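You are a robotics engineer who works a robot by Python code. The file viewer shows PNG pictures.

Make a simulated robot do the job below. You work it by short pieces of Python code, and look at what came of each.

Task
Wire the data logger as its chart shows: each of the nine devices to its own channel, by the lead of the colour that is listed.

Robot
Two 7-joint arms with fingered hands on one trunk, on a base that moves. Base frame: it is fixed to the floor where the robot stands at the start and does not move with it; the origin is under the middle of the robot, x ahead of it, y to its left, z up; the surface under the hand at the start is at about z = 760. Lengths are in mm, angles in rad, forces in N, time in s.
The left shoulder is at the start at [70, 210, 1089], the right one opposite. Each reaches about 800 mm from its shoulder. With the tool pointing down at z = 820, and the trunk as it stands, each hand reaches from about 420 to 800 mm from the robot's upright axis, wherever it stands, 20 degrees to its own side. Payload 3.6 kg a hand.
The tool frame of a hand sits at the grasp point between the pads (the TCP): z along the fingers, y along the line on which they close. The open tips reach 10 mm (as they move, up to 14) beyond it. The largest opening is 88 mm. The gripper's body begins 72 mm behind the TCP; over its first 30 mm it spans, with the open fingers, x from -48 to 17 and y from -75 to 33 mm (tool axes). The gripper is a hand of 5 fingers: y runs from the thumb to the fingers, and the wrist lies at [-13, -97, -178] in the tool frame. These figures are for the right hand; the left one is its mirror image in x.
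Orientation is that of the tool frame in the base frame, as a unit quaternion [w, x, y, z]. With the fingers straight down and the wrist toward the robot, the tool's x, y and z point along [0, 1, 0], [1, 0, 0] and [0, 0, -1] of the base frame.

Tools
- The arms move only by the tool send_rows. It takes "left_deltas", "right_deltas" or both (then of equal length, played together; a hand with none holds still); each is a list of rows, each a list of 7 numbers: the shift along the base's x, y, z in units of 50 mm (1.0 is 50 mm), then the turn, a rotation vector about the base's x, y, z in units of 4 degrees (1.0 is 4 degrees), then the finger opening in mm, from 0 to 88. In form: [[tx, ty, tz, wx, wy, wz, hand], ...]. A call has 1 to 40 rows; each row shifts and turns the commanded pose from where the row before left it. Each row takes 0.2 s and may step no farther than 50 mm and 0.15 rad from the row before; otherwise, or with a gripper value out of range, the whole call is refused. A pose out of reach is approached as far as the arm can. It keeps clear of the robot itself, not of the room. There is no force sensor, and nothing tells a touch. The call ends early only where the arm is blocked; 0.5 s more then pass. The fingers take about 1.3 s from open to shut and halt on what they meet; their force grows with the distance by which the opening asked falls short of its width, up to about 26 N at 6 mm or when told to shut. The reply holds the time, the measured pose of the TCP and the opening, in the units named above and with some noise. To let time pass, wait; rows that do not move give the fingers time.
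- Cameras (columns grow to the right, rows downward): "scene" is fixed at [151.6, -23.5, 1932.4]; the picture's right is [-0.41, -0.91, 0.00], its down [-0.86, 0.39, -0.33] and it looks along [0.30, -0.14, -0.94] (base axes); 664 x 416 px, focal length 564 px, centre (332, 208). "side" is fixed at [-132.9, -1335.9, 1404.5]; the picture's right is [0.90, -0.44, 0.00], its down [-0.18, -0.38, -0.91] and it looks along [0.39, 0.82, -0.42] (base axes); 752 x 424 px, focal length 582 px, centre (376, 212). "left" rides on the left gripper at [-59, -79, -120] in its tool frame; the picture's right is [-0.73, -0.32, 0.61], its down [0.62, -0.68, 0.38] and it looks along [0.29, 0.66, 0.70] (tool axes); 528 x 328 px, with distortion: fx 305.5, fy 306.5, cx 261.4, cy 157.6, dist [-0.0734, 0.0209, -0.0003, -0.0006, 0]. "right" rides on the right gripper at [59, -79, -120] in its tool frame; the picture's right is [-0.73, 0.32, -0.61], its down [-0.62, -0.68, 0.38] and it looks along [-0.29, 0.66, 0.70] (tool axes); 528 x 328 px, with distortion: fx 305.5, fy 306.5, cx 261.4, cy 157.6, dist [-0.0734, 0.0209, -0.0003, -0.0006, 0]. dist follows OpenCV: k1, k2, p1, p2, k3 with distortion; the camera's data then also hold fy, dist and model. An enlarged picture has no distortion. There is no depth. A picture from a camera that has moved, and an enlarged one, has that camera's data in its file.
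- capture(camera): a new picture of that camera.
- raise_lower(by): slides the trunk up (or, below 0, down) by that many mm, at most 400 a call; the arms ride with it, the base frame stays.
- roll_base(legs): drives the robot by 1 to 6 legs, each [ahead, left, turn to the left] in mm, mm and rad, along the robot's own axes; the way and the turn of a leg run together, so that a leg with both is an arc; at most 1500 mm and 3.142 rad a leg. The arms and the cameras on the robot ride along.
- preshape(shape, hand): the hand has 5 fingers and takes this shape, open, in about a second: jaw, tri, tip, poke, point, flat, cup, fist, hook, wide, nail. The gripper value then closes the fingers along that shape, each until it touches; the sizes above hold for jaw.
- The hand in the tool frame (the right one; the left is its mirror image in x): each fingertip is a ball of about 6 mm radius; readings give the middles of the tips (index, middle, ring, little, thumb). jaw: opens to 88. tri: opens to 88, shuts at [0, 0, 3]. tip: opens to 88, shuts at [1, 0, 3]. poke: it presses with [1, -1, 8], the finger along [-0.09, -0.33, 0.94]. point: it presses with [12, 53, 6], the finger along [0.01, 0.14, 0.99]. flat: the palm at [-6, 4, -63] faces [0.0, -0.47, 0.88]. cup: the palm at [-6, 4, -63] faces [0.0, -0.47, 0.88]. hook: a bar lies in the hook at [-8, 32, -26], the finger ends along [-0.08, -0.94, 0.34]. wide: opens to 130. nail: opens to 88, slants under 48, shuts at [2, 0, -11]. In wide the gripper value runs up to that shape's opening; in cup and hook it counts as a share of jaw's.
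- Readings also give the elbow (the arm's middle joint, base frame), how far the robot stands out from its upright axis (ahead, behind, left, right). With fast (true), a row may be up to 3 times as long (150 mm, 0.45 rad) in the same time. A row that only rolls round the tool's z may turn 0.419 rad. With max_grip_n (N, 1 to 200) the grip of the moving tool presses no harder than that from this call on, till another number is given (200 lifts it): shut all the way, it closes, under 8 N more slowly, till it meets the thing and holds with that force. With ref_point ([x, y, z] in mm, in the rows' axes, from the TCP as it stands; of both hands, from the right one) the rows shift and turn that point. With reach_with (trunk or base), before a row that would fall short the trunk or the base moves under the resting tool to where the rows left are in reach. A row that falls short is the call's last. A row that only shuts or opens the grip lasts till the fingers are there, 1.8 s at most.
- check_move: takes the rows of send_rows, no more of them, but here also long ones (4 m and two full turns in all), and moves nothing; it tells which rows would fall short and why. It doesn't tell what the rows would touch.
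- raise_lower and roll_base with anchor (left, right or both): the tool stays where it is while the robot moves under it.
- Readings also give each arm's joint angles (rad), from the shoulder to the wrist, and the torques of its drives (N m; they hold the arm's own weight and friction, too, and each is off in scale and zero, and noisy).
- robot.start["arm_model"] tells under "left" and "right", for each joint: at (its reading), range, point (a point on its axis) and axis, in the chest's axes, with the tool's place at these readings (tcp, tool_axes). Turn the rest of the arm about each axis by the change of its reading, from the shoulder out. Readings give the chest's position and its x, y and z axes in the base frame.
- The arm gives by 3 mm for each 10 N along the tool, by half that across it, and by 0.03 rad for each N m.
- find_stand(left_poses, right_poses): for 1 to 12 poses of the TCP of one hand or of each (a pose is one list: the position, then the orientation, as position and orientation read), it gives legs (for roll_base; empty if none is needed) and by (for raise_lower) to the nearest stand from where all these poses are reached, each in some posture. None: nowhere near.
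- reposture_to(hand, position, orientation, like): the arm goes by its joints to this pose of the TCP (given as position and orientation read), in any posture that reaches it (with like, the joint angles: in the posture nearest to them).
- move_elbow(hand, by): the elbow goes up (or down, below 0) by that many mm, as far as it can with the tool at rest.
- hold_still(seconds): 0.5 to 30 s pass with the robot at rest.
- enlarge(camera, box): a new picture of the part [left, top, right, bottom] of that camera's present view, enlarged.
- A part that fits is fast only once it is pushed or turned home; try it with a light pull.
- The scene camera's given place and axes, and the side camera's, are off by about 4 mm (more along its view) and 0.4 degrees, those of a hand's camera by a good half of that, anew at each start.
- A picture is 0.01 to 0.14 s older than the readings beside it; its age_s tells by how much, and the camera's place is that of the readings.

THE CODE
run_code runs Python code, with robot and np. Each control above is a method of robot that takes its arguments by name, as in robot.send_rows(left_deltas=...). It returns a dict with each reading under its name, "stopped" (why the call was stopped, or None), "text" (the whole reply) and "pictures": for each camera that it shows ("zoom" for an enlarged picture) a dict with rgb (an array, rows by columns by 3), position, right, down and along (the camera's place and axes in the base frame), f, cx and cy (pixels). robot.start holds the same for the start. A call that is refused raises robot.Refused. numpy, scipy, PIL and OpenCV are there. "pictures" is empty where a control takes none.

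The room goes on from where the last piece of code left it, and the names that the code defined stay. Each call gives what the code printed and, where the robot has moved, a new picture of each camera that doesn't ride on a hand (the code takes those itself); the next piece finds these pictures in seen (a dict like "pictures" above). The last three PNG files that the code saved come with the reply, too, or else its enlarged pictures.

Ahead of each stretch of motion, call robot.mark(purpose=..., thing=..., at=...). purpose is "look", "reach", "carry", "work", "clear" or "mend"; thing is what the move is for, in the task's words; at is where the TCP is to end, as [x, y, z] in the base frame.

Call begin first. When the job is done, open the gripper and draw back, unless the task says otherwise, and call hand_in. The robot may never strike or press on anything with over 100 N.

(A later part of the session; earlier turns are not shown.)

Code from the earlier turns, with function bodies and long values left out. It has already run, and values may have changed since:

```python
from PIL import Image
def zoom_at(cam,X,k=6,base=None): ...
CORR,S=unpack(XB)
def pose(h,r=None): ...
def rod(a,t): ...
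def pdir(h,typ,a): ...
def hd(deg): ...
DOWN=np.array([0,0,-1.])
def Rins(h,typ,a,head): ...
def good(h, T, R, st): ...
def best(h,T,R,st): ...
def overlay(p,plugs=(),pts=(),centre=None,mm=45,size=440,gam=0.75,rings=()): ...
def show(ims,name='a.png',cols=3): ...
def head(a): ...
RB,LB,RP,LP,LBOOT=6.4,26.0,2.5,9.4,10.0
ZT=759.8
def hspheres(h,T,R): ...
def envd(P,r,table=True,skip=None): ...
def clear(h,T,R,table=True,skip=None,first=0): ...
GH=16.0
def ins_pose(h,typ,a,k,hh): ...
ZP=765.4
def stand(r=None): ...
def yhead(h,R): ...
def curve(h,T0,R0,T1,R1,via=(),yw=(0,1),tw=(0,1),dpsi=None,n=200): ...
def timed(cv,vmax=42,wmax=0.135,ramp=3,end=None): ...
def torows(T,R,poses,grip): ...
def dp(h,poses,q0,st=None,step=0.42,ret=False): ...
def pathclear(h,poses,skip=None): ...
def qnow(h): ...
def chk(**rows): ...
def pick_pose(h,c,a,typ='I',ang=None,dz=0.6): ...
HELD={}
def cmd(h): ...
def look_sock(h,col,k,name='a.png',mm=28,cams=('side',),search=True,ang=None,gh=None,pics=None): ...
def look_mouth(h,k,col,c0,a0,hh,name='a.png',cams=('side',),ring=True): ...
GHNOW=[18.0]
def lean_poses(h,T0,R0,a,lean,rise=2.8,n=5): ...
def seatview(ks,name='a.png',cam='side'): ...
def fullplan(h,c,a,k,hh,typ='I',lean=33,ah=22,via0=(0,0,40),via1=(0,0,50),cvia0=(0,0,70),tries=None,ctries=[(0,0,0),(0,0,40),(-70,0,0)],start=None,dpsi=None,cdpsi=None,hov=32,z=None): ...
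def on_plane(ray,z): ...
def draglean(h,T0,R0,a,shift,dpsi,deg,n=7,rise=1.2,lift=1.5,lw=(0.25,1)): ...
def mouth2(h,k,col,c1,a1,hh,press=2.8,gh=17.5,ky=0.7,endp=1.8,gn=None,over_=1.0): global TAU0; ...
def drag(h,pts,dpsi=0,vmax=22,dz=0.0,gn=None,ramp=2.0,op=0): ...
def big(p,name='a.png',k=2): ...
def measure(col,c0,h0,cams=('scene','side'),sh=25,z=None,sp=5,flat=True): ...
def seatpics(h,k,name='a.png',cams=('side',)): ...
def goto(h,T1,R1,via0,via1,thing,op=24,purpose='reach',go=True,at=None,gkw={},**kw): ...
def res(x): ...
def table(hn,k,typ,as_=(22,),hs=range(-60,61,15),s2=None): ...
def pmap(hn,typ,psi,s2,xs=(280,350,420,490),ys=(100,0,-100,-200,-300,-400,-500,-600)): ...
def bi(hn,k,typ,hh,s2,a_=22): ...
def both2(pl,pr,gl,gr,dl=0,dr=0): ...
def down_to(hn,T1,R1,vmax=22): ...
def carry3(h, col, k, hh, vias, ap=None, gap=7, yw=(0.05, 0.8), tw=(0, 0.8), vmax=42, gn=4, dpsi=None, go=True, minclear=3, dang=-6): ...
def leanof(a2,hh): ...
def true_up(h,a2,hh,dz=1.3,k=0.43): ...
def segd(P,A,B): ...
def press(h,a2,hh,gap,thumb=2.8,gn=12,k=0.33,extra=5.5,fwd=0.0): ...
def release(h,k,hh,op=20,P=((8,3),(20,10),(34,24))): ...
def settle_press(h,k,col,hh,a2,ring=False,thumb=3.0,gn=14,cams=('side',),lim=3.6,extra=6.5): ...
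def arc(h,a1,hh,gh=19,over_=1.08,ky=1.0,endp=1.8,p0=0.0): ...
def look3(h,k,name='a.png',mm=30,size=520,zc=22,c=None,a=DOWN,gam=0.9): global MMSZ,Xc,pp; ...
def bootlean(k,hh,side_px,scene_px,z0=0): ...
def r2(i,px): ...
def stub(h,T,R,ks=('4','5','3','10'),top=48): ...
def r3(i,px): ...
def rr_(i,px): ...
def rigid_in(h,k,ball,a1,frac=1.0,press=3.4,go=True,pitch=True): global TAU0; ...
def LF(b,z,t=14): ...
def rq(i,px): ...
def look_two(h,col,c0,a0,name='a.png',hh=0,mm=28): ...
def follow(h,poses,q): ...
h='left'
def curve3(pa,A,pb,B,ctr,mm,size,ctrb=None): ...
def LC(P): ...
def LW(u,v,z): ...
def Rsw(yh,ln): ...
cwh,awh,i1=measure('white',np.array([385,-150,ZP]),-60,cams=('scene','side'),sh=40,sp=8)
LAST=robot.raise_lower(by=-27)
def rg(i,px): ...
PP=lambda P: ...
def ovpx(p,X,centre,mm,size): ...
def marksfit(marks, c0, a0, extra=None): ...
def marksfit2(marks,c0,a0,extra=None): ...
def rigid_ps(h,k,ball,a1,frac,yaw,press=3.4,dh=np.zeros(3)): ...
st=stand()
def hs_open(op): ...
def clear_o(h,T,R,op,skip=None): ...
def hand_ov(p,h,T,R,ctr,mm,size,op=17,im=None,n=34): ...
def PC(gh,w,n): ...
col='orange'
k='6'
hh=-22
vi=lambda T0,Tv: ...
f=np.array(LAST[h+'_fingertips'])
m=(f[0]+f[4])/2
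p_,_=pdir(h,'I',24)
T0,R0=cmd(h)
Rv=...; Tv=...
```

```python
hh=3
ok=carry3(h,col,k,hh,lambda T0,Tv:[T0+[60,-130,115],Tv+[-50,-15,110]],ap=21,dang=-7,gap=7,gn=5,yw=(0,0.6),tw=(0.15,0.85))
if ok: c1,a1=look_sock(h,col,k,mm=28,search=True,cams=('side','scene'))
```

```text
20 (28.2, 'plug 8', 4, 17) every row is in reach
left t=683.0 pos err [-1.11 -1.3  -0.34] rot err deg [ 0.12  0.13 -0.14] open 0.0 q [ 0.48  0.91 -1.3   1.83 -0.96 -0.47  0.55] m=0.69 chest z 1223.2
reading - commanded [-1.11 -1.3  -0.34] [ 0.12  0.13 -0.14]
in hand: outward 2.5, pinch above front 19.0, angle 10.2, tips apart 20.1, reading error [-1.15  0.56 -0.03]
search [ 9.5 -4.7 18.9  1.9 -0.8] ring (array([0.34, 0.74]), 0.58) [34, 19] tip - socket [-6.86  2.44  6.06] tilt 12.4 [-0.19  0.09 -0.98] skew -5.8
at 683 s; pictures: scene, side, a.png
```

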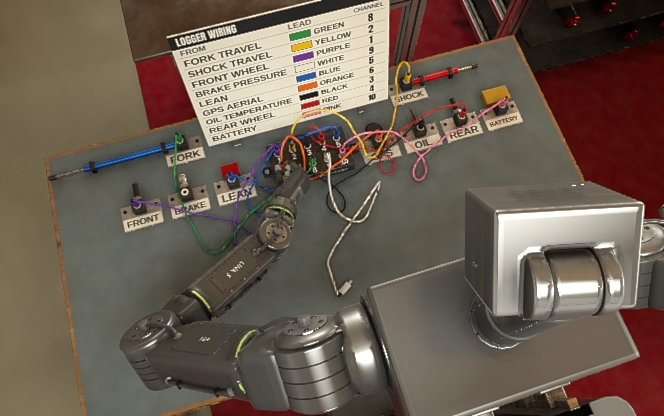

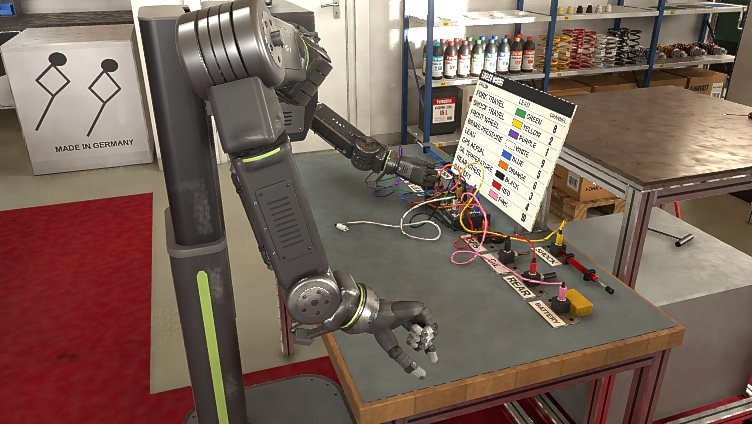

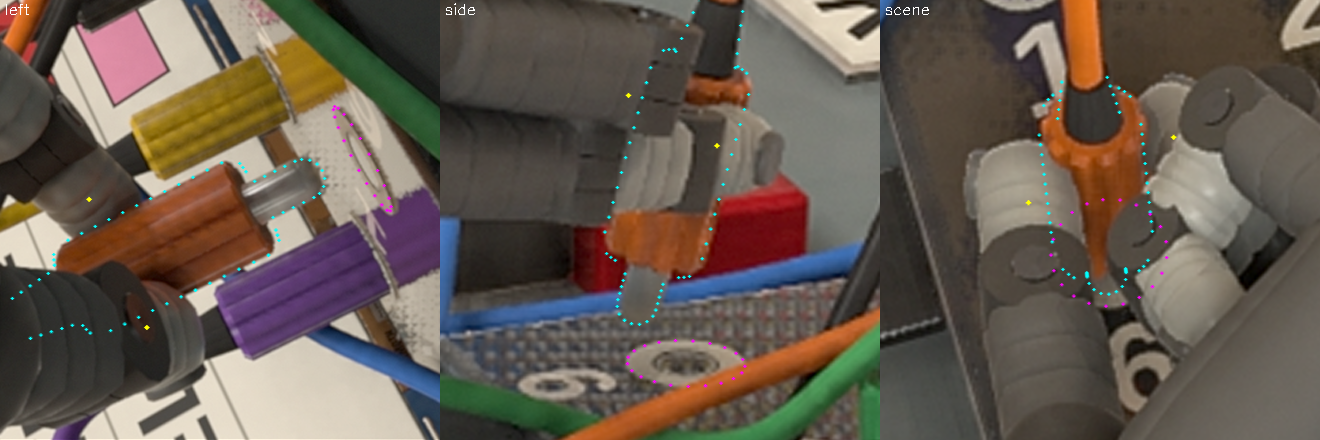

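```python
gh=19.0
mouth2(h,k,col,c1,a1,hh,press=4.2,gh=gh,ky=1.0,over_=1.0,endp=1.0)
GHNOW[0]=gh; c2,a2=look_mouth(h,k,col,S[k]+[0,0,19.5],DOWN,hh,ring=False,cams=('side','scene')); print(pose(h)[0]-cmd(h)[0])
```

```text
moved [  1.37   0.19 -10.6 ] F [-2.62  2.75 -4.38] [-0.7, 8.3, 3.8] [-0.1, -12.6, 4.4]
 [35, 28] gap 6.4 tip off (d,left) 0.3 0.2 lean (d,left) deg [ 2.2 -2.5]
in hand: outward 0.8, pinch above front 19.1, angle 18.7, tips apart 20.9, reading error [ 0.88 -0.43  0.03]
[-0.1  -1.17  1.14]
at 685 s; pictures: scene, side, a.png
```

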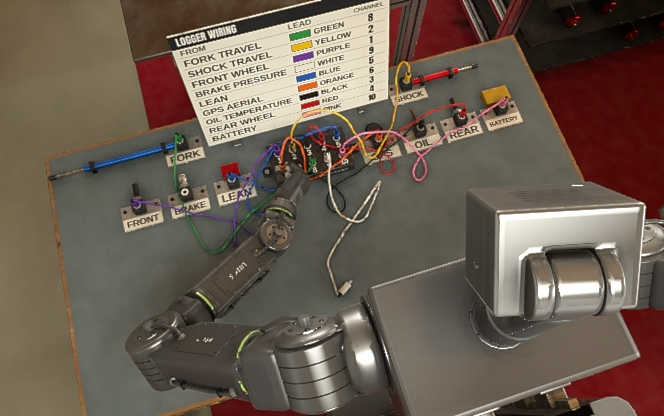

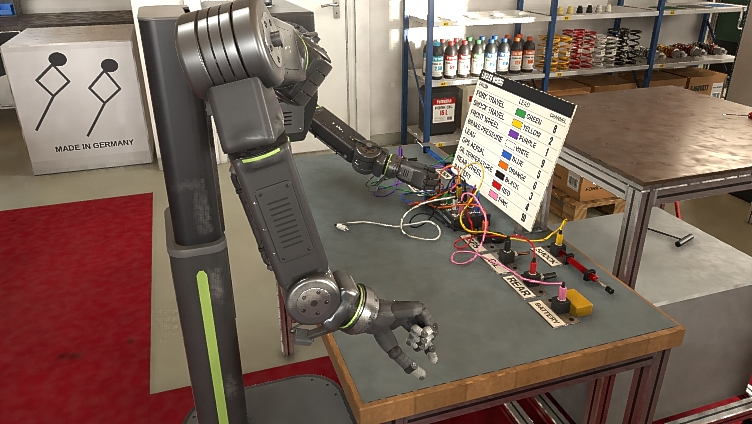

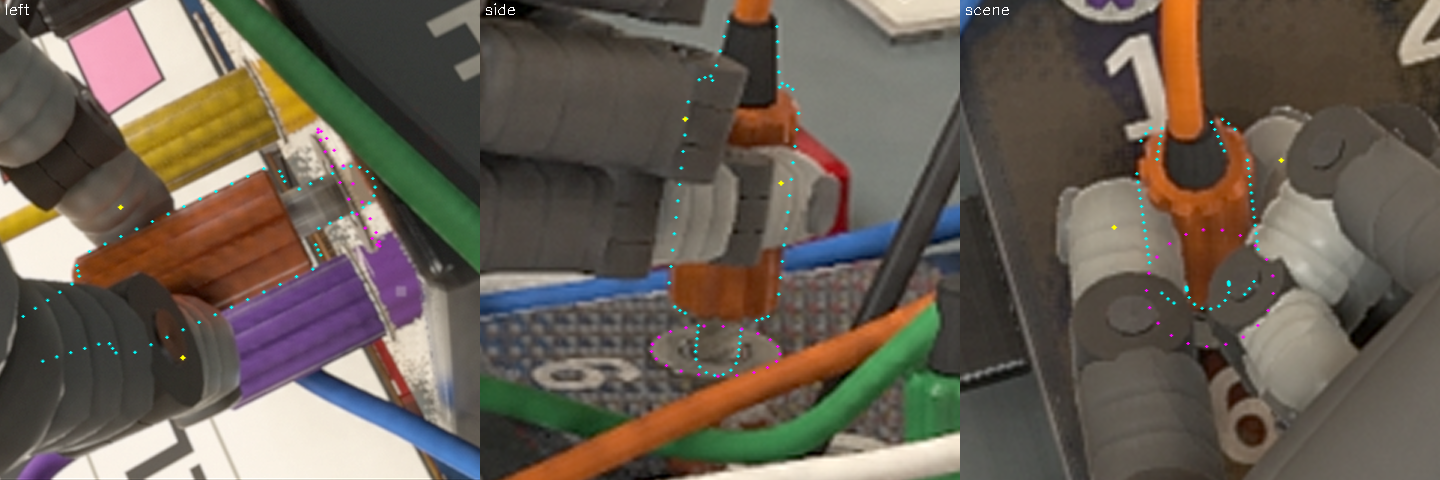

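```python
press(h,a2,hh,6.4,thumb=3.0,gn=14,k=0.4,extra=6,fwd=0.5)
look3(h,k,c=S[k]+[0,0,13],zc=18,mm=30,size=600,gam=0.8)
```

```text
F [ -5.53   7.73 -15.25] [0.5, 9.7, 4.2] [2.5, -8.9, 3.3] reading - commanded [-2.3  -2.93  1.84]
at 686 s; pictures: scene, side, a.png
```

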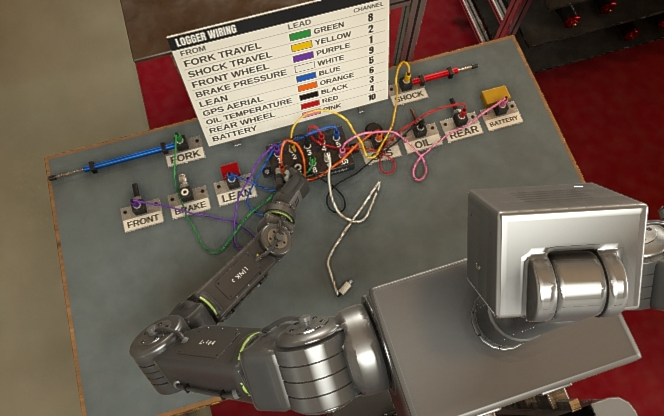

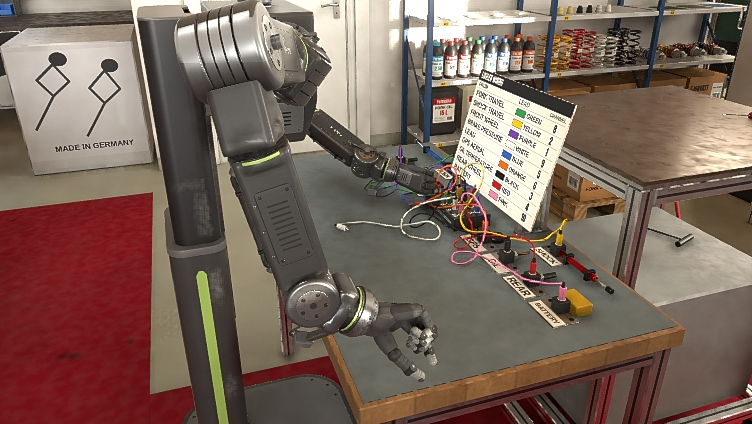

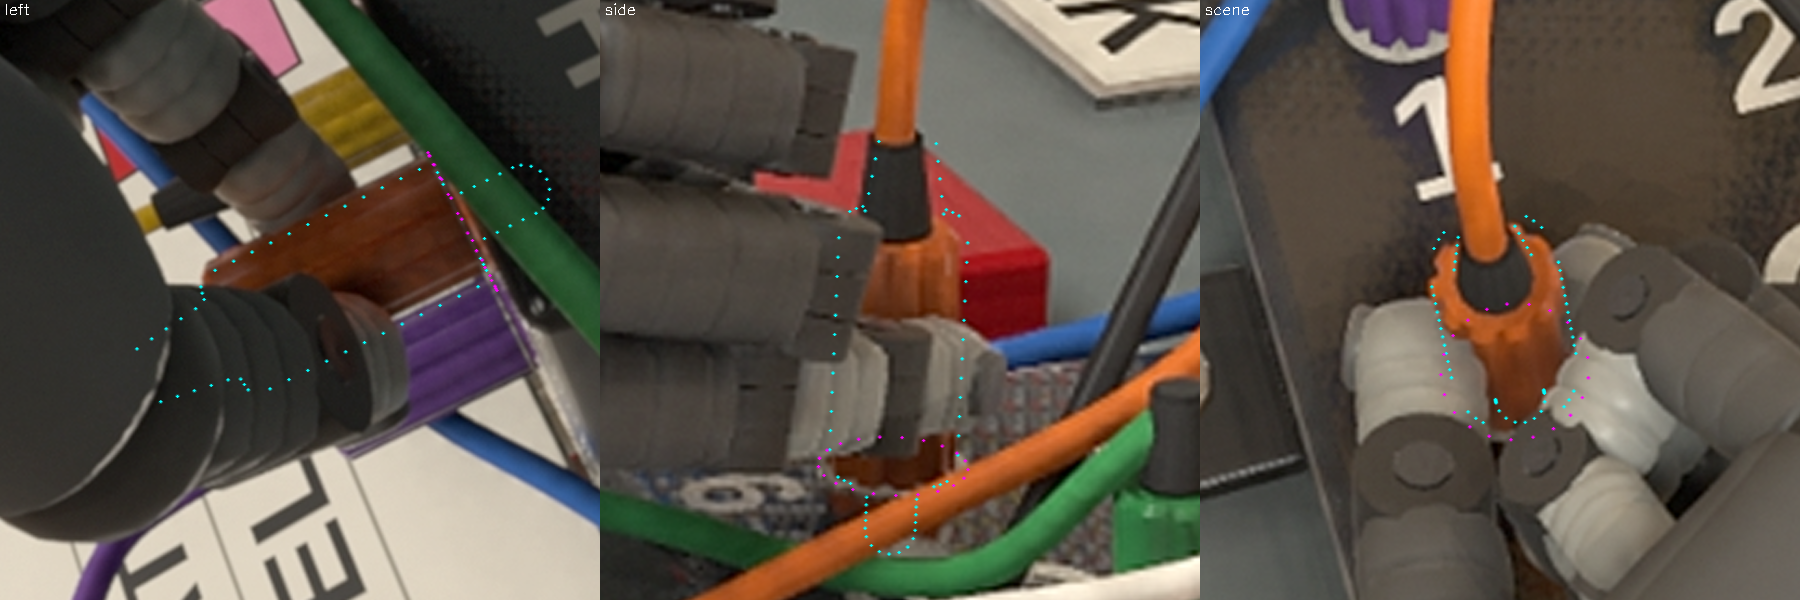

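```python
release(h,k,hh,op=20,P=((8,4),(20,16),(36,40),(52,70)))
seatview(['6','8','1','2','lean','front','fork'],'b.png')
Xw=np.array([520,-60,770.]); pw=[zoom_at('scene',Xw,1.8)]
Image.fromarray(overlay(pw[0],[],centre=Xw,mm=260,size=1100,gam=0.8,rings=[S['brake']])).save('a.png')
```

```text
[7.9, 7.9, 11.9, 23.9, 49.1, 75.3]
reading - commanded [-1.17 -2.78 -0.6 ] [ 0.09  0.   -0.1 ]
at 688 s; pictures: scene, side, b.png, a.png
```

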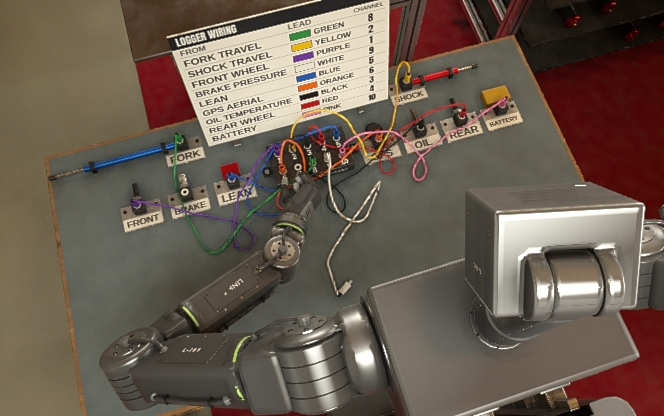

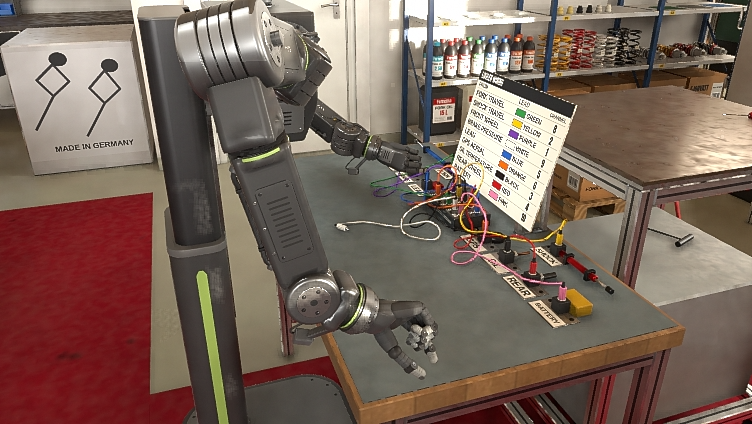

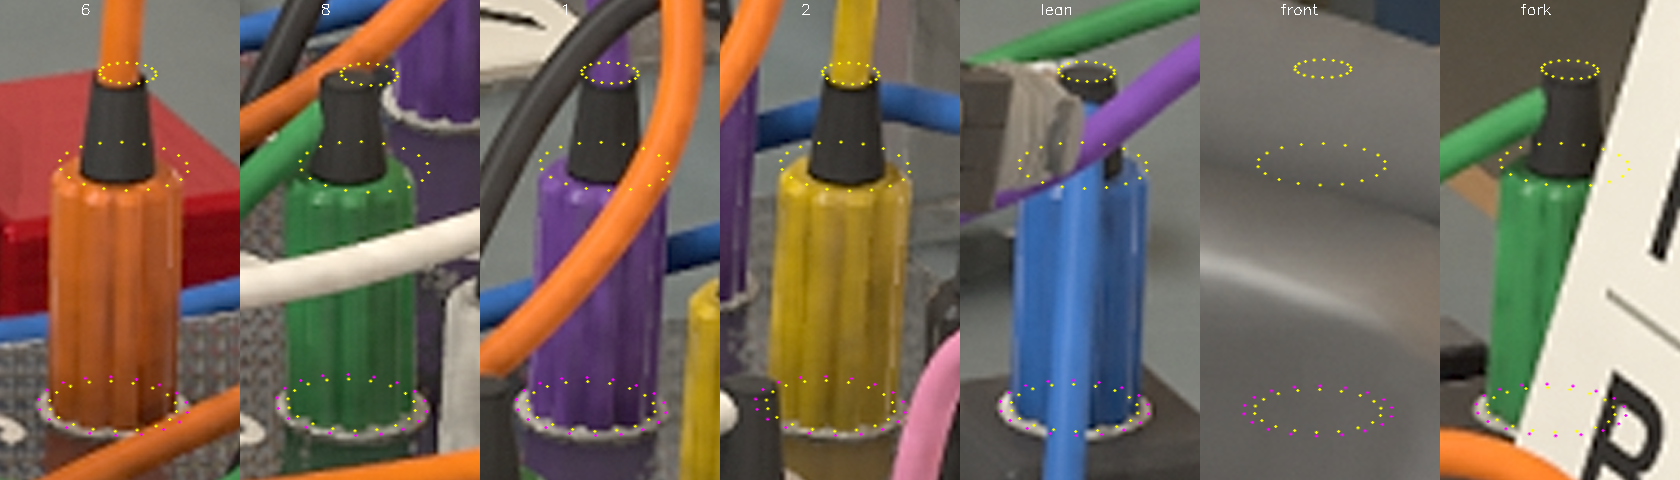

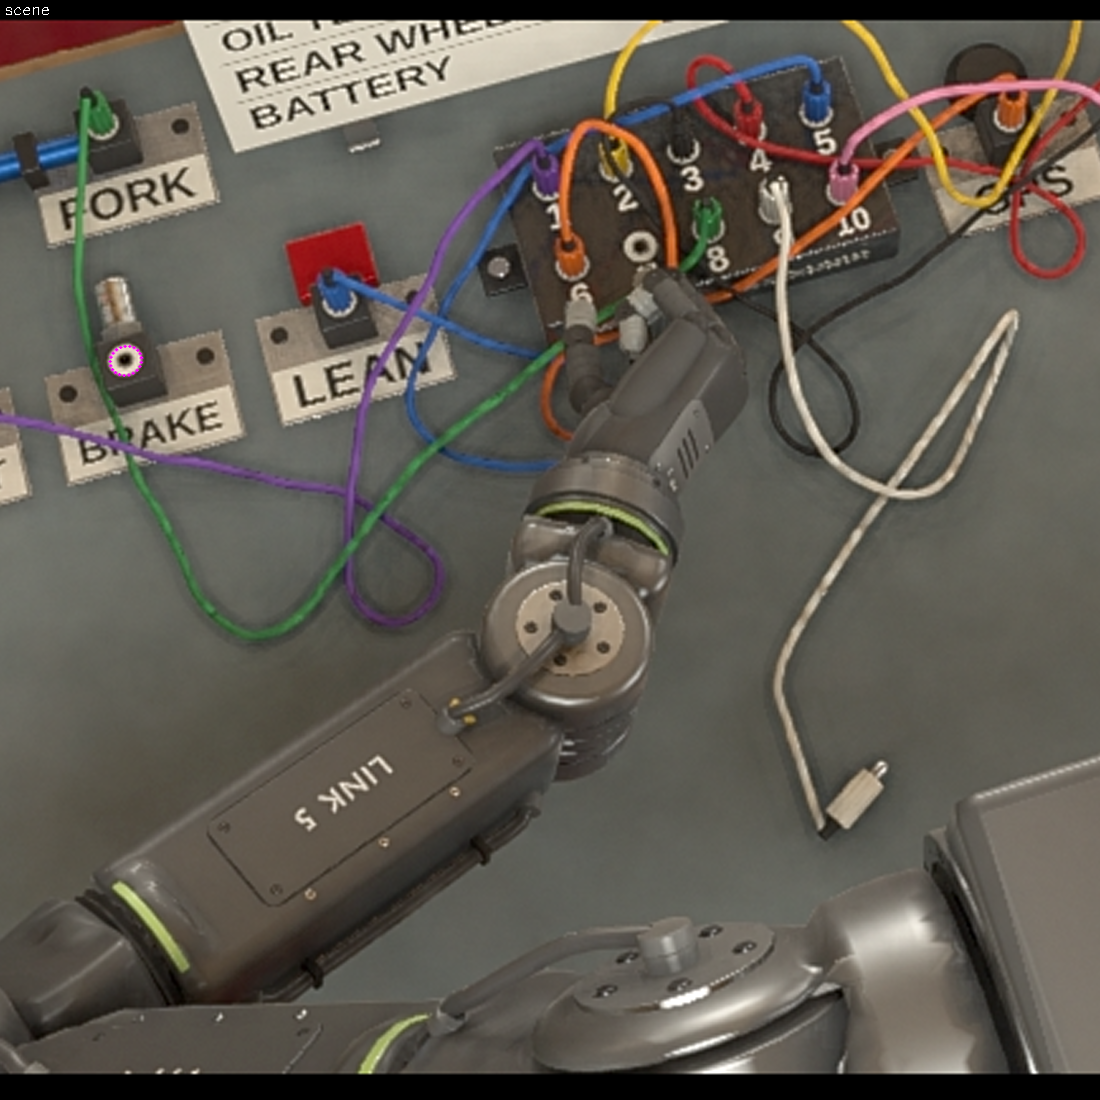

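```python
col='white'; k='brake'; print(cwh,head(awh))
Xc=np.r_[cwh[:2],ZP]+[10,10,0]; pp=[None,zoom_at('side',Xc,7),zoom_at('scene',Xc,6)]; MMSZ=(50,800)
show([overlay(p,[(cwh,awh)],centre=Xc,mm=50,size=800,gam=0.9) for p in pp[1:]],'a.png')
```

```text
[ 353.75 -142.63  766.49] -64.76951417295412
at 688 s; pictures: a.png
```

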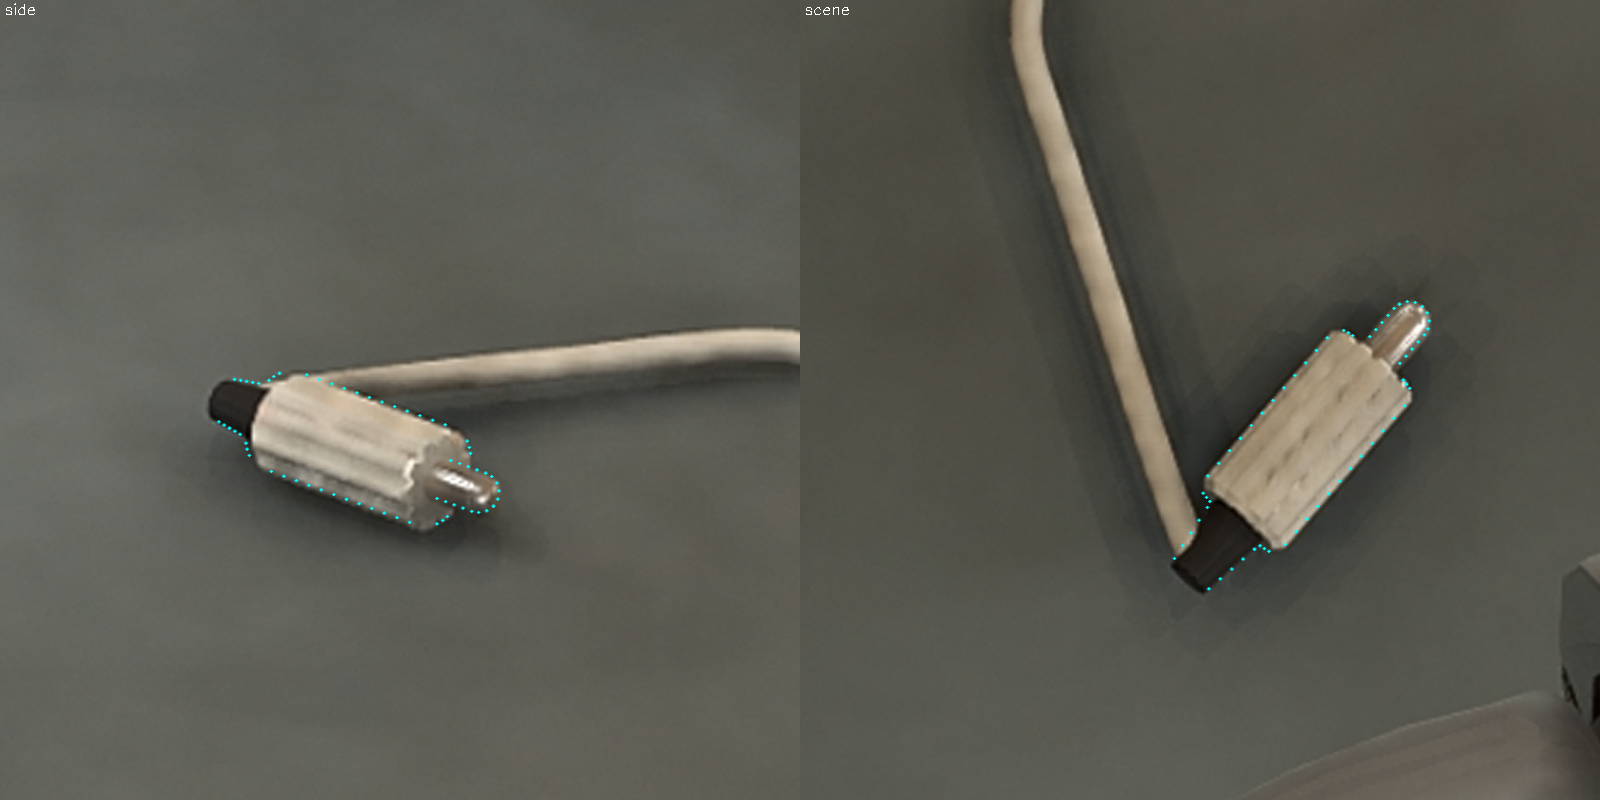

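```python
c,a=cwh.copy(),awh.copy(); T0,R0=cmd(h); Tg,Rg=pick_pose(h,c,a,'I',0.01); print(yhead(h,R0),yhead(h,Rg),best(h,Tg,Rg,st),qnow(h))
for hh_ in (0,15,30):
    Tv,Rv=ins_pose(h,'I',21,k,hh_); print('hh',hh_,yhead(h,Rv),clear(h,Tv-[0,0,4],Rv),best(h,Tv,Rv,st))
    r=fullplan(h,c,a,k,hh_,'I',lean=31,ah=22,via0=(-40,0,30),via1=(0,0,60),cvia0=(20,40,110))
```

```text
-87.05977830043331 25.230485827045904 0.2658237309998548 [ 0.44  1.04 -1.32  2.13 -0.8  -0.61  0.35]
hh 0 -90.0 (5.3, 'dev', 0) 0.9288447675383122
no path
hh 15 -75.00000000000001 (5.3, 'dev', 0) 1.0346442248390837
no path
hh 30 -60.000000000000036 (5.3, 'dev', 0) 0.9312866967848823
no path
at 688 s; pictures: none, as the robot has not moved
```

```python
def showQ(T,R,st=None,n=6):
    Q,m,el=good(h,np.array(T,float),R,st or stand()); o=np.argsort(-m)
    seen_=[]
    for i in o:
        if all(np.abs(Q[i]-q).max()>0.7 for q in seen_): seen_.append(Q[i]); print('   ',Q[i].round(2),round(m[i],2),el[i].round(0))
        if len(seen_)>=n: break
for typ in ('I','L'):
    Tg,Rg=pick_pose(h,c,a,typ,0.01); lp=lean_poses(h,Tg,Rg,a,31,rise=1,n=5); print(typ,'pick'); showQ(Tg,Rg); print(' lean'); showQ(*lp[-1])
print('brake'); showQ(*ins_pose(h,'I',21,k,15))
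```

```text
I pick
    [-0.82 -0.11 -0.46  2.24  2.21  1.1  -2.17] 0.27 [ -4. -48. 992.]
    [-0.82 -0.11 -0.46  2.24 -0.93 -1.1   0.98] 0.27 [ -4. -48. 992.]
 lean
    [-0.79  0.49 -0.56  2.26  2.34  0.81 -1.31] 0.26 [  38.  125. 1006.]
    [-0.71  0.59 -0.67  2.26 -0.82 -0.9   1.95] 0.26 [  66.  147. 1003.]
    [ 2.73  2.35  2.12  2.26 -0.82 -1.14  2.2 ] 0.22 [147. 184. 999.]
    [ 2.73  2.35  2.12  2.26  2.32  1.14 -0.94] 0.22 [147. 184. 999.]
    [-0.99  0.03 -0.24  2.26 -0.45 -0.49  1.13] 0.16 [ -35.    5. 1026.]
    [-0.16  0.87 -1.31  2.26  2.35  1.28 -0.8 ] 0.14 [ 201.  193. 1001.]
L pick
    [ 1.13  0.74 -2.03  1.99 -1.51  0.89  1.64] 0.52 [ 438.  138. 1103.]
    [ 1.13  0.74 -2.03  1.99  1.63 -0.89 -1.51] 0.52 [ 438.  138. 1103.]
    [ 0.49  0.78 -1.27  1.99  1.36 -1.36 -1.55] 0.05 [ 345.  157. 1014.]
    [ 0.49  0.78 -1.27  1.99 -1.79  1.36  1.6 ] 0.05 [ 345.  157. 1014.]
 lean
    [ 0.38  1.05 -1.31  2.08 -1.6   0.8   0.99] 0.43 [ 305.  219. 1059.]
    [ 0.17  1.01 -1.05  2.08  1.48 -0.92 -2.16] 0.43 [ 277.  215. 1040.]
    [ 1.07  1.   -2.13  2.08 -1.35  0.43  0.93] 0.43 [ 386.  201. 1116.]
    [ 0.86  1.05 -1.88  2.08  1.68 -0.55 -2.16] 0.43 [ 360.  212. 1097.]
    [-0.18  0.81 -0.58  2.08 -1.8   1.23  0.93] 0.19 [212. 186. 994.]
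    [ 2.96  2.34  2.56  2.08  1.34 -1.23 -2.21] 0.0 [212. 186. 994.]
brake
    [-0.12  0.69 -0.13  1.49 -1.01  0.25  0.29] 1.03 [226. 168. 979.]
    [ 0.06  0.99 -0.64  1.49  0.92  0.22 -1.31] 1.03 [ 266.  217. 1039.]
    [-0.05  0.87 -0.39  1.49  0.08  0.15 -0.61] 1.03 [ 245.  200. 1012.]
    [ 0.34  1.11 -1.1   1.49 -1.77 -0.4   1.57] 1.01 [ 299.  230. 1074.]
    [ 0.55  1.14 -1.38  1.49  1.5   0.5  -1.6 ] 0.92 [ 318.  232. 1091.]
    [ 0.88  1.14 -1.84  1.49 -1.49 -0.64  1.54] 0.72 [ 347.  228. 1115.]
(h, T1, R1, via0, via1, vmax=40, wmax=0.135, tries=None, minclear=8, T0R0=None, q0=None, skip=None, verbose=True, dpsi=None, ramp=3, zmin=None)
at 688 s; pictures: none, as the robot has not moved
```

```python
for hh_ in (-15,0,15,30,45):
  for ah_ in (30,45):
    Tv,Rv=ins_pose(h,'L',ah_,k,hh_); print('hh',hh_,ah_,yhead(h,Rv),clear(h,Tv-[0,0,5],Rv),round(best(h,Tv,Rv,st),2))
showQ(*ins_pose(h,'L',45,k,15))
Tg,Rg=pick_pose(h,c,a,'L',0.01); print(yhead(h,Rg))
for L_ in (31,38,45):
    lp=lean_poses(h,Tg,Rg,a,L_,rise=1,n=5); P,r=hspheres(h,*lp[-1]); print(L_,(P[:,2]-ZT-r).round(1)[[0,1,2,3,7,8,9,10,36,37]])
for hh_ in (0,20,40):
    print('---',hh_); r=fullplan(h,c,a,k,hh_,'L',lean=40,ah=42,via0=(-40,0,30),via1=(0,0,60),cvia0=(20,40,110))
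```

```text
hh -15 30 75.00000000000003 (4.4, 'dev', 7) 0.68
hh -15 45 75.0 (4.6, 'dev', 7) 0.53
hh 0 30 90.0 (4.4, 'dev', 7) 0.53
hh 0 45 90.0 (4.6, 'dev', 7) 0.39
hh 15 30 104.99999999999999 (4.4, 'dev', 7) 0.36
hh 15 45 105.00000000000001 (4.6, 'dev', 7) 0.27
hh 30 30 120.00000000000001 (4.4, 'dev', 7) 0.21
hh 30 45 119.99999999999999 (4.6, 'dev', 7) 0.16
hh 45 30 135.0 (-4.8, 'plug 6', 35) 0.11
hh 45 45 135.0 (4.6, 'dev', 7) 0.08
    [ 0.19 -0.12  0.23  1.5  -1.01 -1.15  2.16] 0.27 [285. -66. 925.]
    [ 0.19 -0.12  0.23  1.5   2.13  1.15 -0.99] 0.27 [285. -66. 925.]
    [ 1.46  0.55 -2.51  1.5   0.78 -1.37 -2.57] 0.05 [ 484.   91. 1168.]
    [ 1.46  0.55 -2.51  1.5  -2.37  1.37  0.57] 0.05 [ 484.   91. 1168.]
-154.76951417295408
31 [ 1.8  6.1 11.1 17.8  2.   7.9 14.6 27.3 73.9 90.2]
38 [ 1.7  5.5  9.9 15.8  2.   7.3 13.4 24.9 58.3 77.3]
45 [ 1.6  4.8  8.6 13.5  2.   6.7 12.  22.1 41.7 63.2]
--- 0
left rows 16 dp (0.22, 2.94) clear (41.8, 'table', 7, 13) (0, 0, 0) (0, 0.85)
pick q [   1.13    0.74   -2.03    1.99   -1.51    0.89    1.64  437.77  138.24 1102.83    0.52] lean q [   0.39    1.1    -1.37    2.05   -1.4     0.65    0.68  299.53  227.4  1069.75    0.46]
left rows 36 dp (0.13, 7.41) clear (30.5, 'table', 0, 0) (0, 0, 0) (0.15, 1)
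end clear (9.5, 'dev', 7) 32 every row is in reach
--- 20
left rows 16 dp (0.22, 2.94) clear (41.8, 'table', 7, 13) (0, 0, 0) (0, 0.85)
pick q [   1.13    0.74   -2.03    1.99   -1.51    0.89    1.64  437.77  138.24 1102.83    0.52] lean q [   0.39    1.1    -1.37    2.05   -1.4     0.65    0.68  299.53  227.4  1069.75    0.46]
left rows 42 dp (0.21, 6.41) clear (29.9, 'table', 0, 0) (0, 0, 0) (0.3, 1)
end clear (9.5, 'dev', 7) 35 every row is in reach
--- 40
left rows 16 dp (0.22, 2.94) clear (41.8, 'table', 7, 13) (0, 0, 0) (0, 0.85)
pick q [   1.13    0.74   -2.03    1.99   -1.51    0.89    1.64  437.77  138.24 1102.83    0.52] lean q [   0.39    1.1    -1.37    2.05   -1.4     0.65    0.68  299.53  227.4  1069.75    0.46]
left rows 44 dp (0.08, 8.51) clear (30.6, 'table', 0, 0) (0, 0, 40) (0.3, 1)
end clear (9.5, 'dev', 7) 36 every row is in reach
at 688 s; pictures: scene, side
```

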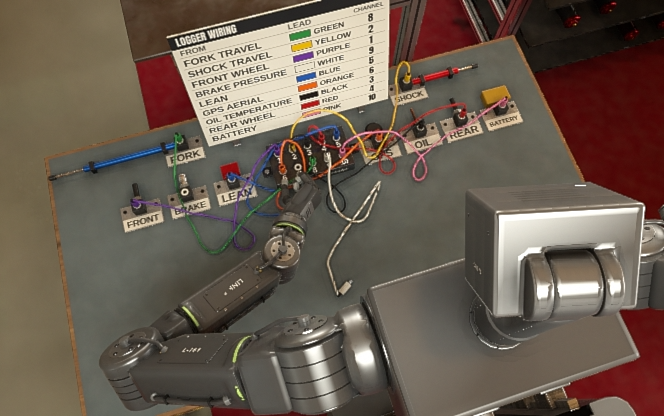

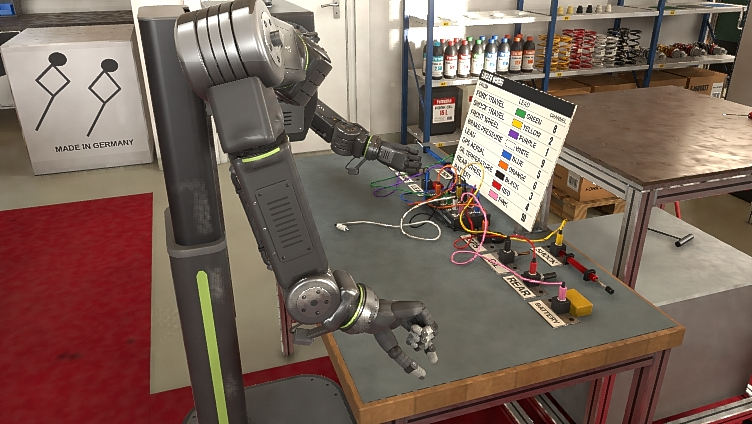

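```python
for hh_ in (-10,-25,-40):
    Tv,Rv=ins_pose(h,'L',42,k,hh_); print('--- L',hh_,clear(h,Tv-[0,0,5],Rv)); showQ(Tv,Rv); r=fullplan(h,c,a,k,hh_,'L',lean=40,ah=42,via0=(-40,0,30),via1=(0,0,60),cvia0=(20,40,110),cdpsi=(90+hh_)-360+154.77)
T0,R0=cmd(h); Tg,Rg=pick_pose(h,c,a,'I',0.01); Th=Tg+[0,0,32]
for yw,tw in (((0,1),(0,1)),((0.3,1),(0,0.7)),((0,0.7),(0.3,1)),((0.5,1),(0,0.6))):
    ps=timed(curve(h,T0,R0,Th,Rg,via=[T0+[-60,0,30],Th+[0,0,60]],yw=yw,tw=tw),vmax=35,wmax=0.12); print('I',yw,tw,len(ps),dp(h,ps,qnow(h),step=0.6),chk(**{h+'_deltas':torows(T0,R0,ps,18)}))
```

```text
--- L -10 (4.5, 'dev', 7)
    [-0.02  0.15  0.1   1.66 -0.55 -0.9   1.94] 0.52 [234.  22. 916.]
    [ 0.02 -0.04  0.3   1.66  2.57  0.79 -1.44] 0.29 [238. -34. 913.]
    [ 0.17  0.78 -0.63  1.66 -0.31 -1.19  2.65] 0.22 [288. 170. 996.]
    [ 1.35  0.85 -2.35  1.66  0.16 -1.26 -2.75] 0.15 [ 435.  167. 1151.]
    [ 0.05  0.6  -0.36  1.66  2.74  1.12 -0.7 ] 0.12 [261. 135. 962.]
    [ 0.19 -0.36  0.67  1.66 -0.51 -0.59  1.2 ] 0.05 [ 271. -123.  935.]
left rows 16 dp (0.22, 2.94) clear (41.8, 'table', 7, 13) (0, 0, 0) (0, 0.85)
pick q [   1.13    0.74   -2.03    1.99   -1.51    0.89    1.64  437.77  138.24 1102.83    0.52] lean q [   0.39    1.1    -1.37    2.05   -1.4     0.65    0.68  299.53  227.4  1069.75    0.46]
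no path
--- L -25 (4.5, 'dev', 7)
    [-0.08  0.3   0.11  1.68 -0.21 -0.73  1.69] 0.68 [221.  66. 925.]
    [ 0.02  0.79 -0.43  1.68 -0.27 -0.86  2.42] 0.55 [258. 180. 995.]
    [ 0.07 -0.14  0.54  1.68 -0.05 -0.67  0.95] 0.27 [246. -56. 916.]
    [ 1.36  0.95 -2.4   1.68 -0.11 -1.05 -2.79] 0.17 [ 415.  192. 1159.]
    [ 1.38 -0.27  2.43  1.68  0.25 -0.93 -1.19] 0.13 [ 486. -120. 1143.]
    [ 0.52  1.07 -1.23  1.68 -0.22 -0.97  2.94] 0.07 [ 325.  220. 1075.]
left rows 16 dp (0.22, 2.94) clear (41.8, 'table', 7, 13) (0, 0, 0) (0, 0.85)
pick q [   1.13    0.74   -2.03    1.99   -1.51    0.89    1.64  437.77  138.24 1102.83    0.52] lean q [   0.39    1.1    -1.37    2.05   -1.4     0.65    0.68  299.53  227.4  1069.75    0.46]
no path
--- L -40 (4.5, 'dev', 7)
    [-0.08  0.74 -0.21  1.63  0.01 -0.54  1.92] 0.87 [237. 176. 987.]
    [-0.08  0.35  0.19  1.63  0.29 -0.6   1.16] 0.75 [221.  84. 931.]
    [ 0.25  1.08 -0.87  1.63 -0.27 -0.6   2.7 ] 0.3 [ 291.  228. 1065.]
    [ 0.12 -0.1   0.67  1.63  0.41 -0.79  0.39] 0.3 [262. -44. 917.]
    [ 1.32 -0.19  2.34  1.63  0.02 -1.14 -1.15] 0.21 [ 488.  -95. 1124.]
    [ 1.32  1.06 -2.33  1.63 -0.41 -0.78 -2.81] 0.19 [ 388.  214. 1158.]
left rows 16 dp (0.22, 2.94) clear (41.8, 'table', 7, 13) (0, 0, 0) (0, 0.85)
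pick q [   1.13    0.74   -2.03    1.99   -1.51    0.89    1.64  437.77  138.24 1102.83    0.52] lean q [   0.39    1.1    -1.37    2.05   -1.4     0.65    0.68  299.53  227.4  1069.75    0.46]
no path
I (0, 1) (0, 1) 23 (-1, 10) every row is in reach
I (0.3, 1) (0, 0.7) 26 (-1, 11) left hand would fall short: row 13, 14, 15, 16, 17 (row 13: joint 4 at its end (1 is at the shoulder); short by 4.0 mm and 0.052 rad; another posture of the arm reaches the last pose; with reach_with the robot looks for a place from which the rows are in reach)
I (0, 0.7) (0.3, 1) 26 (-1, 14) left hand would fall short: row 13, 14, 15, 16, 17, 18, 19 (row 13: the arm would meet the robot's body; short by 5.0 mm and 0.07 rad; another posture of the arm reaches the last pose; with reach_with the robot looks for a place from which the rows are in reach)
I (0.5, 1) (0, 0.6) 29 (-1, 15) left hand would fall short: row 17, 18, 19, 21 (row 17: joint 4 at its end (1 is at the shoulder); short by 7.0 mm and 0.122 rad; another posture of the arm reaches the last pose; with reach_with the robot looks for a place from which the rows are in reach)
at 688 s; pictures: scene, side
```

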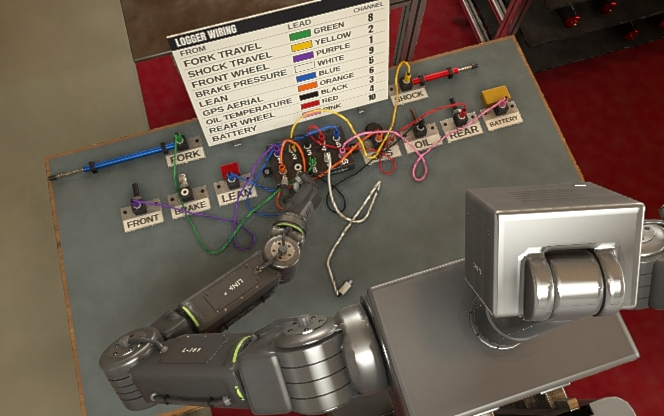

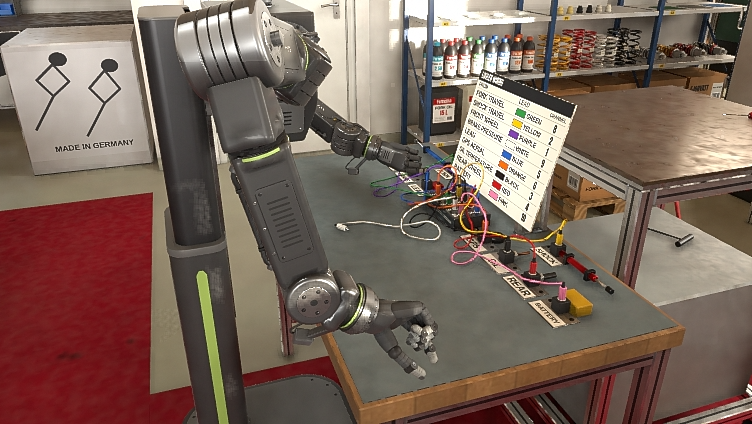

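```python
Tg,Rg=pick_pose(h,c,a,'I',0.01,dz=-2); Tg=Tg-hd(head(a))*(15.5-GH); Th=Tg+[0,0,34]; lp=draglean(h,Tg,Rg,a,[0,0],0,31,n=6,rise=0.6,lift=0.2,lw=(0.1,1))
for v0,v1,yw,tw in (([-60,0,30],[0,0,60],(0,1),(0,1)),([-30,0,40],[90,20,70],(0,0.9),(0,0.9)),([-20,-10,30],[120,0,40],(0,0.85),(0,0.7)),([-20,-10,30],[120,0,40],(0.1,0.9),(0,0.6))):
    ps=timed(curve(h,T0,R0,Th,Rg,via=[T0+v0,Th+v1],yw=yw,tw=tw),vmax=38,wmax=0.135); fq=follow(h,ps,qnow(h)); print(v0,v1,yw,tw,len(ps),dp(h,ps,qnow(h),step=0.6),fq[0].round(2),round(fq[1],2),pathclear(h,ps))
    print('    reach',chk(**{h+'_deltas':torows(T0,R0,ps+[(Tg+[0,0,15],Rg),(Tg,Rg)]+lp,18)}))
    for hh_ in (15,30):
        Tv,Rv=ins_pose(h,'I',21,k,hh_); Tv=Tv+[0,0,16]; p2=timed(curve(h,*lp[-1],Tv,Rv,via=[lp[-1][0]+[70,30,110],Tv+[-50,10,110]],yw=(0.1,0.85),tw=(0.1,0.85)),vmax=42,wmax=0.145)
        al=ps[1::2]+[ps[-1],(Tg,Rg),lp[2],lp[-1]]+p2[::1][:12]+p2[13::2]+[p2[-1]]; print('    ',hh_,len(p2),len(al),chk(**{h+'_deltas':torows(T0,R0,al,18)}))
```

```text
[-60, 0, 30] [0, 0, 60] (0, 1) (0, 1) 20 (-1, 8) [-0.31  0.46 -0.99  2.34 -0.68 -1.77  1.46] -0.52 (32.3, 'table', 7, 19)
    reach every row is in reach
     15 23 32 every row is in reach
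     30 22 32 every row is in reach
[-30, 0, 40] [90, 20, 70] (0, 0.9) (0, 0.9) 21 (-1, 11) [-0.25  0.49 -1.04  2.34 -0.65 -1.81  1.51] -0.53 (32.3, 'table', 7, 20)
    reach left hand would fall short: row 14, 15, 16 (row 14: the arm would meet the robot's body; short by 10.0 mm and 0.14 rad; another posture of the arm reaches the last pose; with reach_with the robot looks for a place from which the rows are in reach)
     15 23 32 left hand would fall short: row 7, 8, 9 (row 7: the arm would meet the robot's body; short by 11.0 mm and 0.14 rad; another posture of the arm reaches the last pose; with reach_with the robot looks for a place from which the rows are in reach)
     30 22 32 left hand would fall short: row 7, 8, 9 (row 7: the arm would meet the robot's body; short by 11.0 mm and 0.14 rad; another posture of the arm reaches the last pose; with reach_with the robot looks for a place from which the rows are in reach)
[-20, -10, 30] [120, 0, 40] (0, 0.85) (0, 0.7) 22 (-1, 16) [-0.15  0.53 -1.14  2.34 -0.59 -1.87  1.59] -0.49 (32.3, 'table', 7, 21)
    reach left hand would fall short: row 14 (row 14: the arm would meet the robot's body; short by 8.0 mm and 0.122 rad; another posture of the arm reaches the last pose; with reach_with the robot looks for a place from which the rows are in reach)
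     15 23 33 left hand would fall short: row 7 (row 7: the arm would meet the robot's body; short by 4.0 mm and 0.052 rad; another posture of the arm reaches the last pose; with reach_with the robot looks for a place from which the rows are in reach)
     30 22 33 left hand would fall short: row 7 (row 7: the arm would meet the robot's body; short by 4.0 mm and 0.052 rad; another posture of the arm reaches the last pose; with reach_with the robot looks for a place from which the rows are in reach)
[-20, -10, 30] [120, 0, 40] (0.1, 0.9) (0, 0.6) 23 (-1, 16) [ 0.08  0.6  -1.36  2.34 -0.45 -1.98  1.79] -0.56 (32.3, 'table', 7, 22)
    reach left hand would fall short: row 18, 19, 20, 21, 22, 23 (row 18: joint 3, 6 at its end (1 is at the shoulder); short by 15.0 mm and 0.14 rad; another posture of the arm reaches the last pose; with reach_with the robot looks for a place from which the rows are in reach)
     15 23 33 left hand would fall short: row 9, 10, 11, 12, 13, 14, 15, 16, 17, 18, 19, 20 (row 9: joint 3, 6 at its end (1 is at the shoulder); short by 15.0 mm and 0.14 rad; another posture of the arm reaches the last pose; with reach_with the robot looks for a place from which the rows are in reach)
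     30 22 33 left hand would fall short: row 9, 10, 11, 12, 13, 14, 15, 16, 17, 18, 19, 20 (row 9: joint 3, 6 at its end (1 is at the shoulder); short by 15.0 mm and 0.14 rad; another posture of the arm reaches the last pose; with reach_with the robot looks for a place from which the rows are in reach)
at 688 s; pictures: scene, side
```

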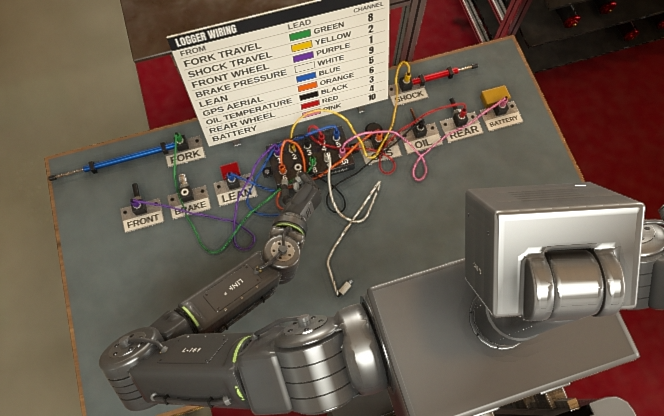

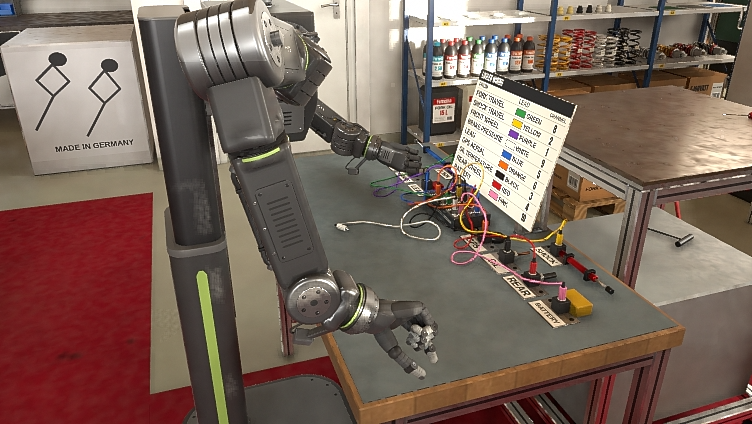

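```python
st0=np.array(stand()); q0=qnow(h); hh=20; Tv,Rv=ins_pose(h,'I',21,k,hh); Tv=Tv+[0,0,16]
p2=timed(curve(h,*lp[-1],Tv,Rv,via=[lp[-1][0]+[70,30,110],Tv+[-50,10,110]],yw=(0.1,0.85),tw=(0.1,0.85)),vmax=42,wmax=0.145)
res=[]
for dx,dy,dyaw,dz in ((0,0,0,80),(0,0,0,150),(-80,0,0,0),(-140,0,0,0),(0,-100,0,0),(0,-160,0,0),(-60,-90,0,0),(-90,-130,0,0),(0,0,-0.3,0),(0,0,-0.5,0),(-60,-60,-0.2,0),(-100,0,-0.3,0)):
    s1=st0+[dx,dy,dyaw,dz]; Rr=rod([0,0,1],dyaw); Ts=Rr@(T0-[st0[0],st0[1],0])+[s1[0],s1[1],dz]; Rs=Rr@R0
    ps=timed(curve(h,Ts,Rs,Th,Rg,via=[Ts+[-50,0,30],Th+[0,0,60]]),vmax=38,wmax=0.135)
    r=dp(h,ps+[(Tg+[0,0,15],Rg),(Tg,Rg)]+lp+p2,q0,st=tuple(s1),ret=True)
    print((dx,dy,dyaw,dz),len(ps),'pick m %.2f'%best(h,Tg,Rg,tuple(s1)),r[0] if r[0]!=-1 else r,r[1][len(ps)+1].round(2) if r[0]!=-1 else '')
```

```text
(0, 0, 0, 80) 20 pick m 0.38 (0.16, 8.16) [  -0.71   -0.05   -0.42    1.94   -0.94   -0.98    1.21   23.14  -31.57 1049.29    0.35]
(0, 0, 0, 150) 20 pick m 0.44 (0.21, 6.77) [  -0.54    0.07   -0.53    1.64   -0.95   -0.98    1.51   69.91   -1.81 1092.31    0.44]
(-80, 0, 0, 0) 20 pick m 0.21 (-1, 12) 
(-140, 0, 0, 0) 20 pick m 0.17 (0.04, 13.54) [ -0.35  -0.2   -0.28   2.02  -0.71  -1.24   0.76 -19.67 -83.1  928.3    0.17]
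(0, -100, 0, 0) 20 pick m 0.16 (-1, 9) 
(0, -160, 0, 0) 20 pick m 0.14 (-1, 7) 
(-60, -90, 0, 0) 20 pick m 0.23 (-1, 12) 
(-90, -130, 0, 0) 20 pick m 0.26 (0.06, 17.05) [  -0.59   -0.13    0.07    2.25   -0.35   -1.07    0.48  -33.38 -174.37  948.93    0.26]
(0, 0, -0.3, 0) 22 pick m 0.20 (-1, 9) 
(0, 0, -0.5, 0) 24 pick m 0.14 (-1, 9) 
(-60, -60, -0.2, 0) 22 pick m 0.19 (-1, 11) 
(-100, 0, -0.3, 0) 22 pick m 0.21 (-1, 11)
at 688 s; pictures: none, as the robot has not moved
```

```python
s1=st0+[0,0,0,150]
for hh_ in (5,20,35): print(hh_,best(h,*ins_pose(h,'I',21,k,hh_),tuple(s1)))
```

```text
5 -1
20 0.5556828453345259
35 0.7236331434050763
at 688 s; pictures: none, as the robot has not moved
```

```python
for dz in (100,120,135,150):
    s1=st0+[0,0,0,dz]; Ts=T0+[0,0,dz]; out=[]
    for v0,v1,yw,tw in (([-50,0,30],[0,0,60],(0,1),(0,1)),([-90,0,0],[0,0,90],(0.15,1),(0.1,1)),([-90,0,0],[0,0,90],(0.3,1),(0.1,0.9))):
        ps=timed(curve(h,Ts,R0,Th,Rg,via=[Ts+v0,Th+v1],yw=yw,tw=tw),vmax=38,wmax=0.135)
        r=dp(h,ps+[(Tg+[0,0,15],Rg),(Tg,Rg)]+lp+p2,q0,st=tuple(s1)); out.append(r)
    print(dz,out,[round(best(h,ins_pose(h,'I',21,k,x)[0]-[0,0,8],ins_pose(h,'I',21,k,x)[1],tuple(s1)),2) for x in (5,15,25,35)])
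print([clear(h,ins_pose(h,'I',21,k,x)[0]-[0,0,0],ins_pose(h,'I',21,k,x)[1]) for x in (5,15,25,35)], S['front'],S['lean'])
for x in (15,25,35):
    P,r=hspheres(h,*ins_pose(h,'I',21,k,x)); d_=envd(P,r); print(x,{q:(round(v.min(),1),int(v.argmin())) for q,v in d_.items() if v.min()<45})
```

```text
100 [(0.18, 7.41), (0.16, 7.7), (0.11, 8.88)] [np.float64(0.71), np.float64(0.89), np.float64(0.99), np.float64(1.0)]
120 [(0.19, 7.0), (0.19, 7.11), (0.14, 7.68)] [np.float64(0.48), np.float64(0.72), np.float64(0.85), np.float64(0.91)]
135 [(0.2, 6.82), (0.2, 6.84), (0.16, 7.13)] [-1, np.float64(0.55), np.float64(0.71), np.float64(0.79)]
150 [(0.21, 6.77), (0.22, 6.72), (0.19, 6.83)] [-1, -1, np.float64(0.53), np.float64(0.64)]
[(9.3, 'dev', 0), (9.3, 'dev', 0), (9.3, 'dev', 0), (9.3, 'dev', 0)] [697.33 194.59 787.68] [671.15 -14.   787.68]
15 {'table': (np.float64(16.2), 36), 'dev': (np.float64(9.3), 0)}
25 {'table': (np.float64(16.2), 36), 'dev': (np.float64(9.3), 0)}
35 {'table': (np.float64(16.2), 36), 'dev': (np.float64(9.3), 0), 'plug lean': (np.float64(37.1), 6)}
at 688 s; pictures: none, as the robot has not moved
```

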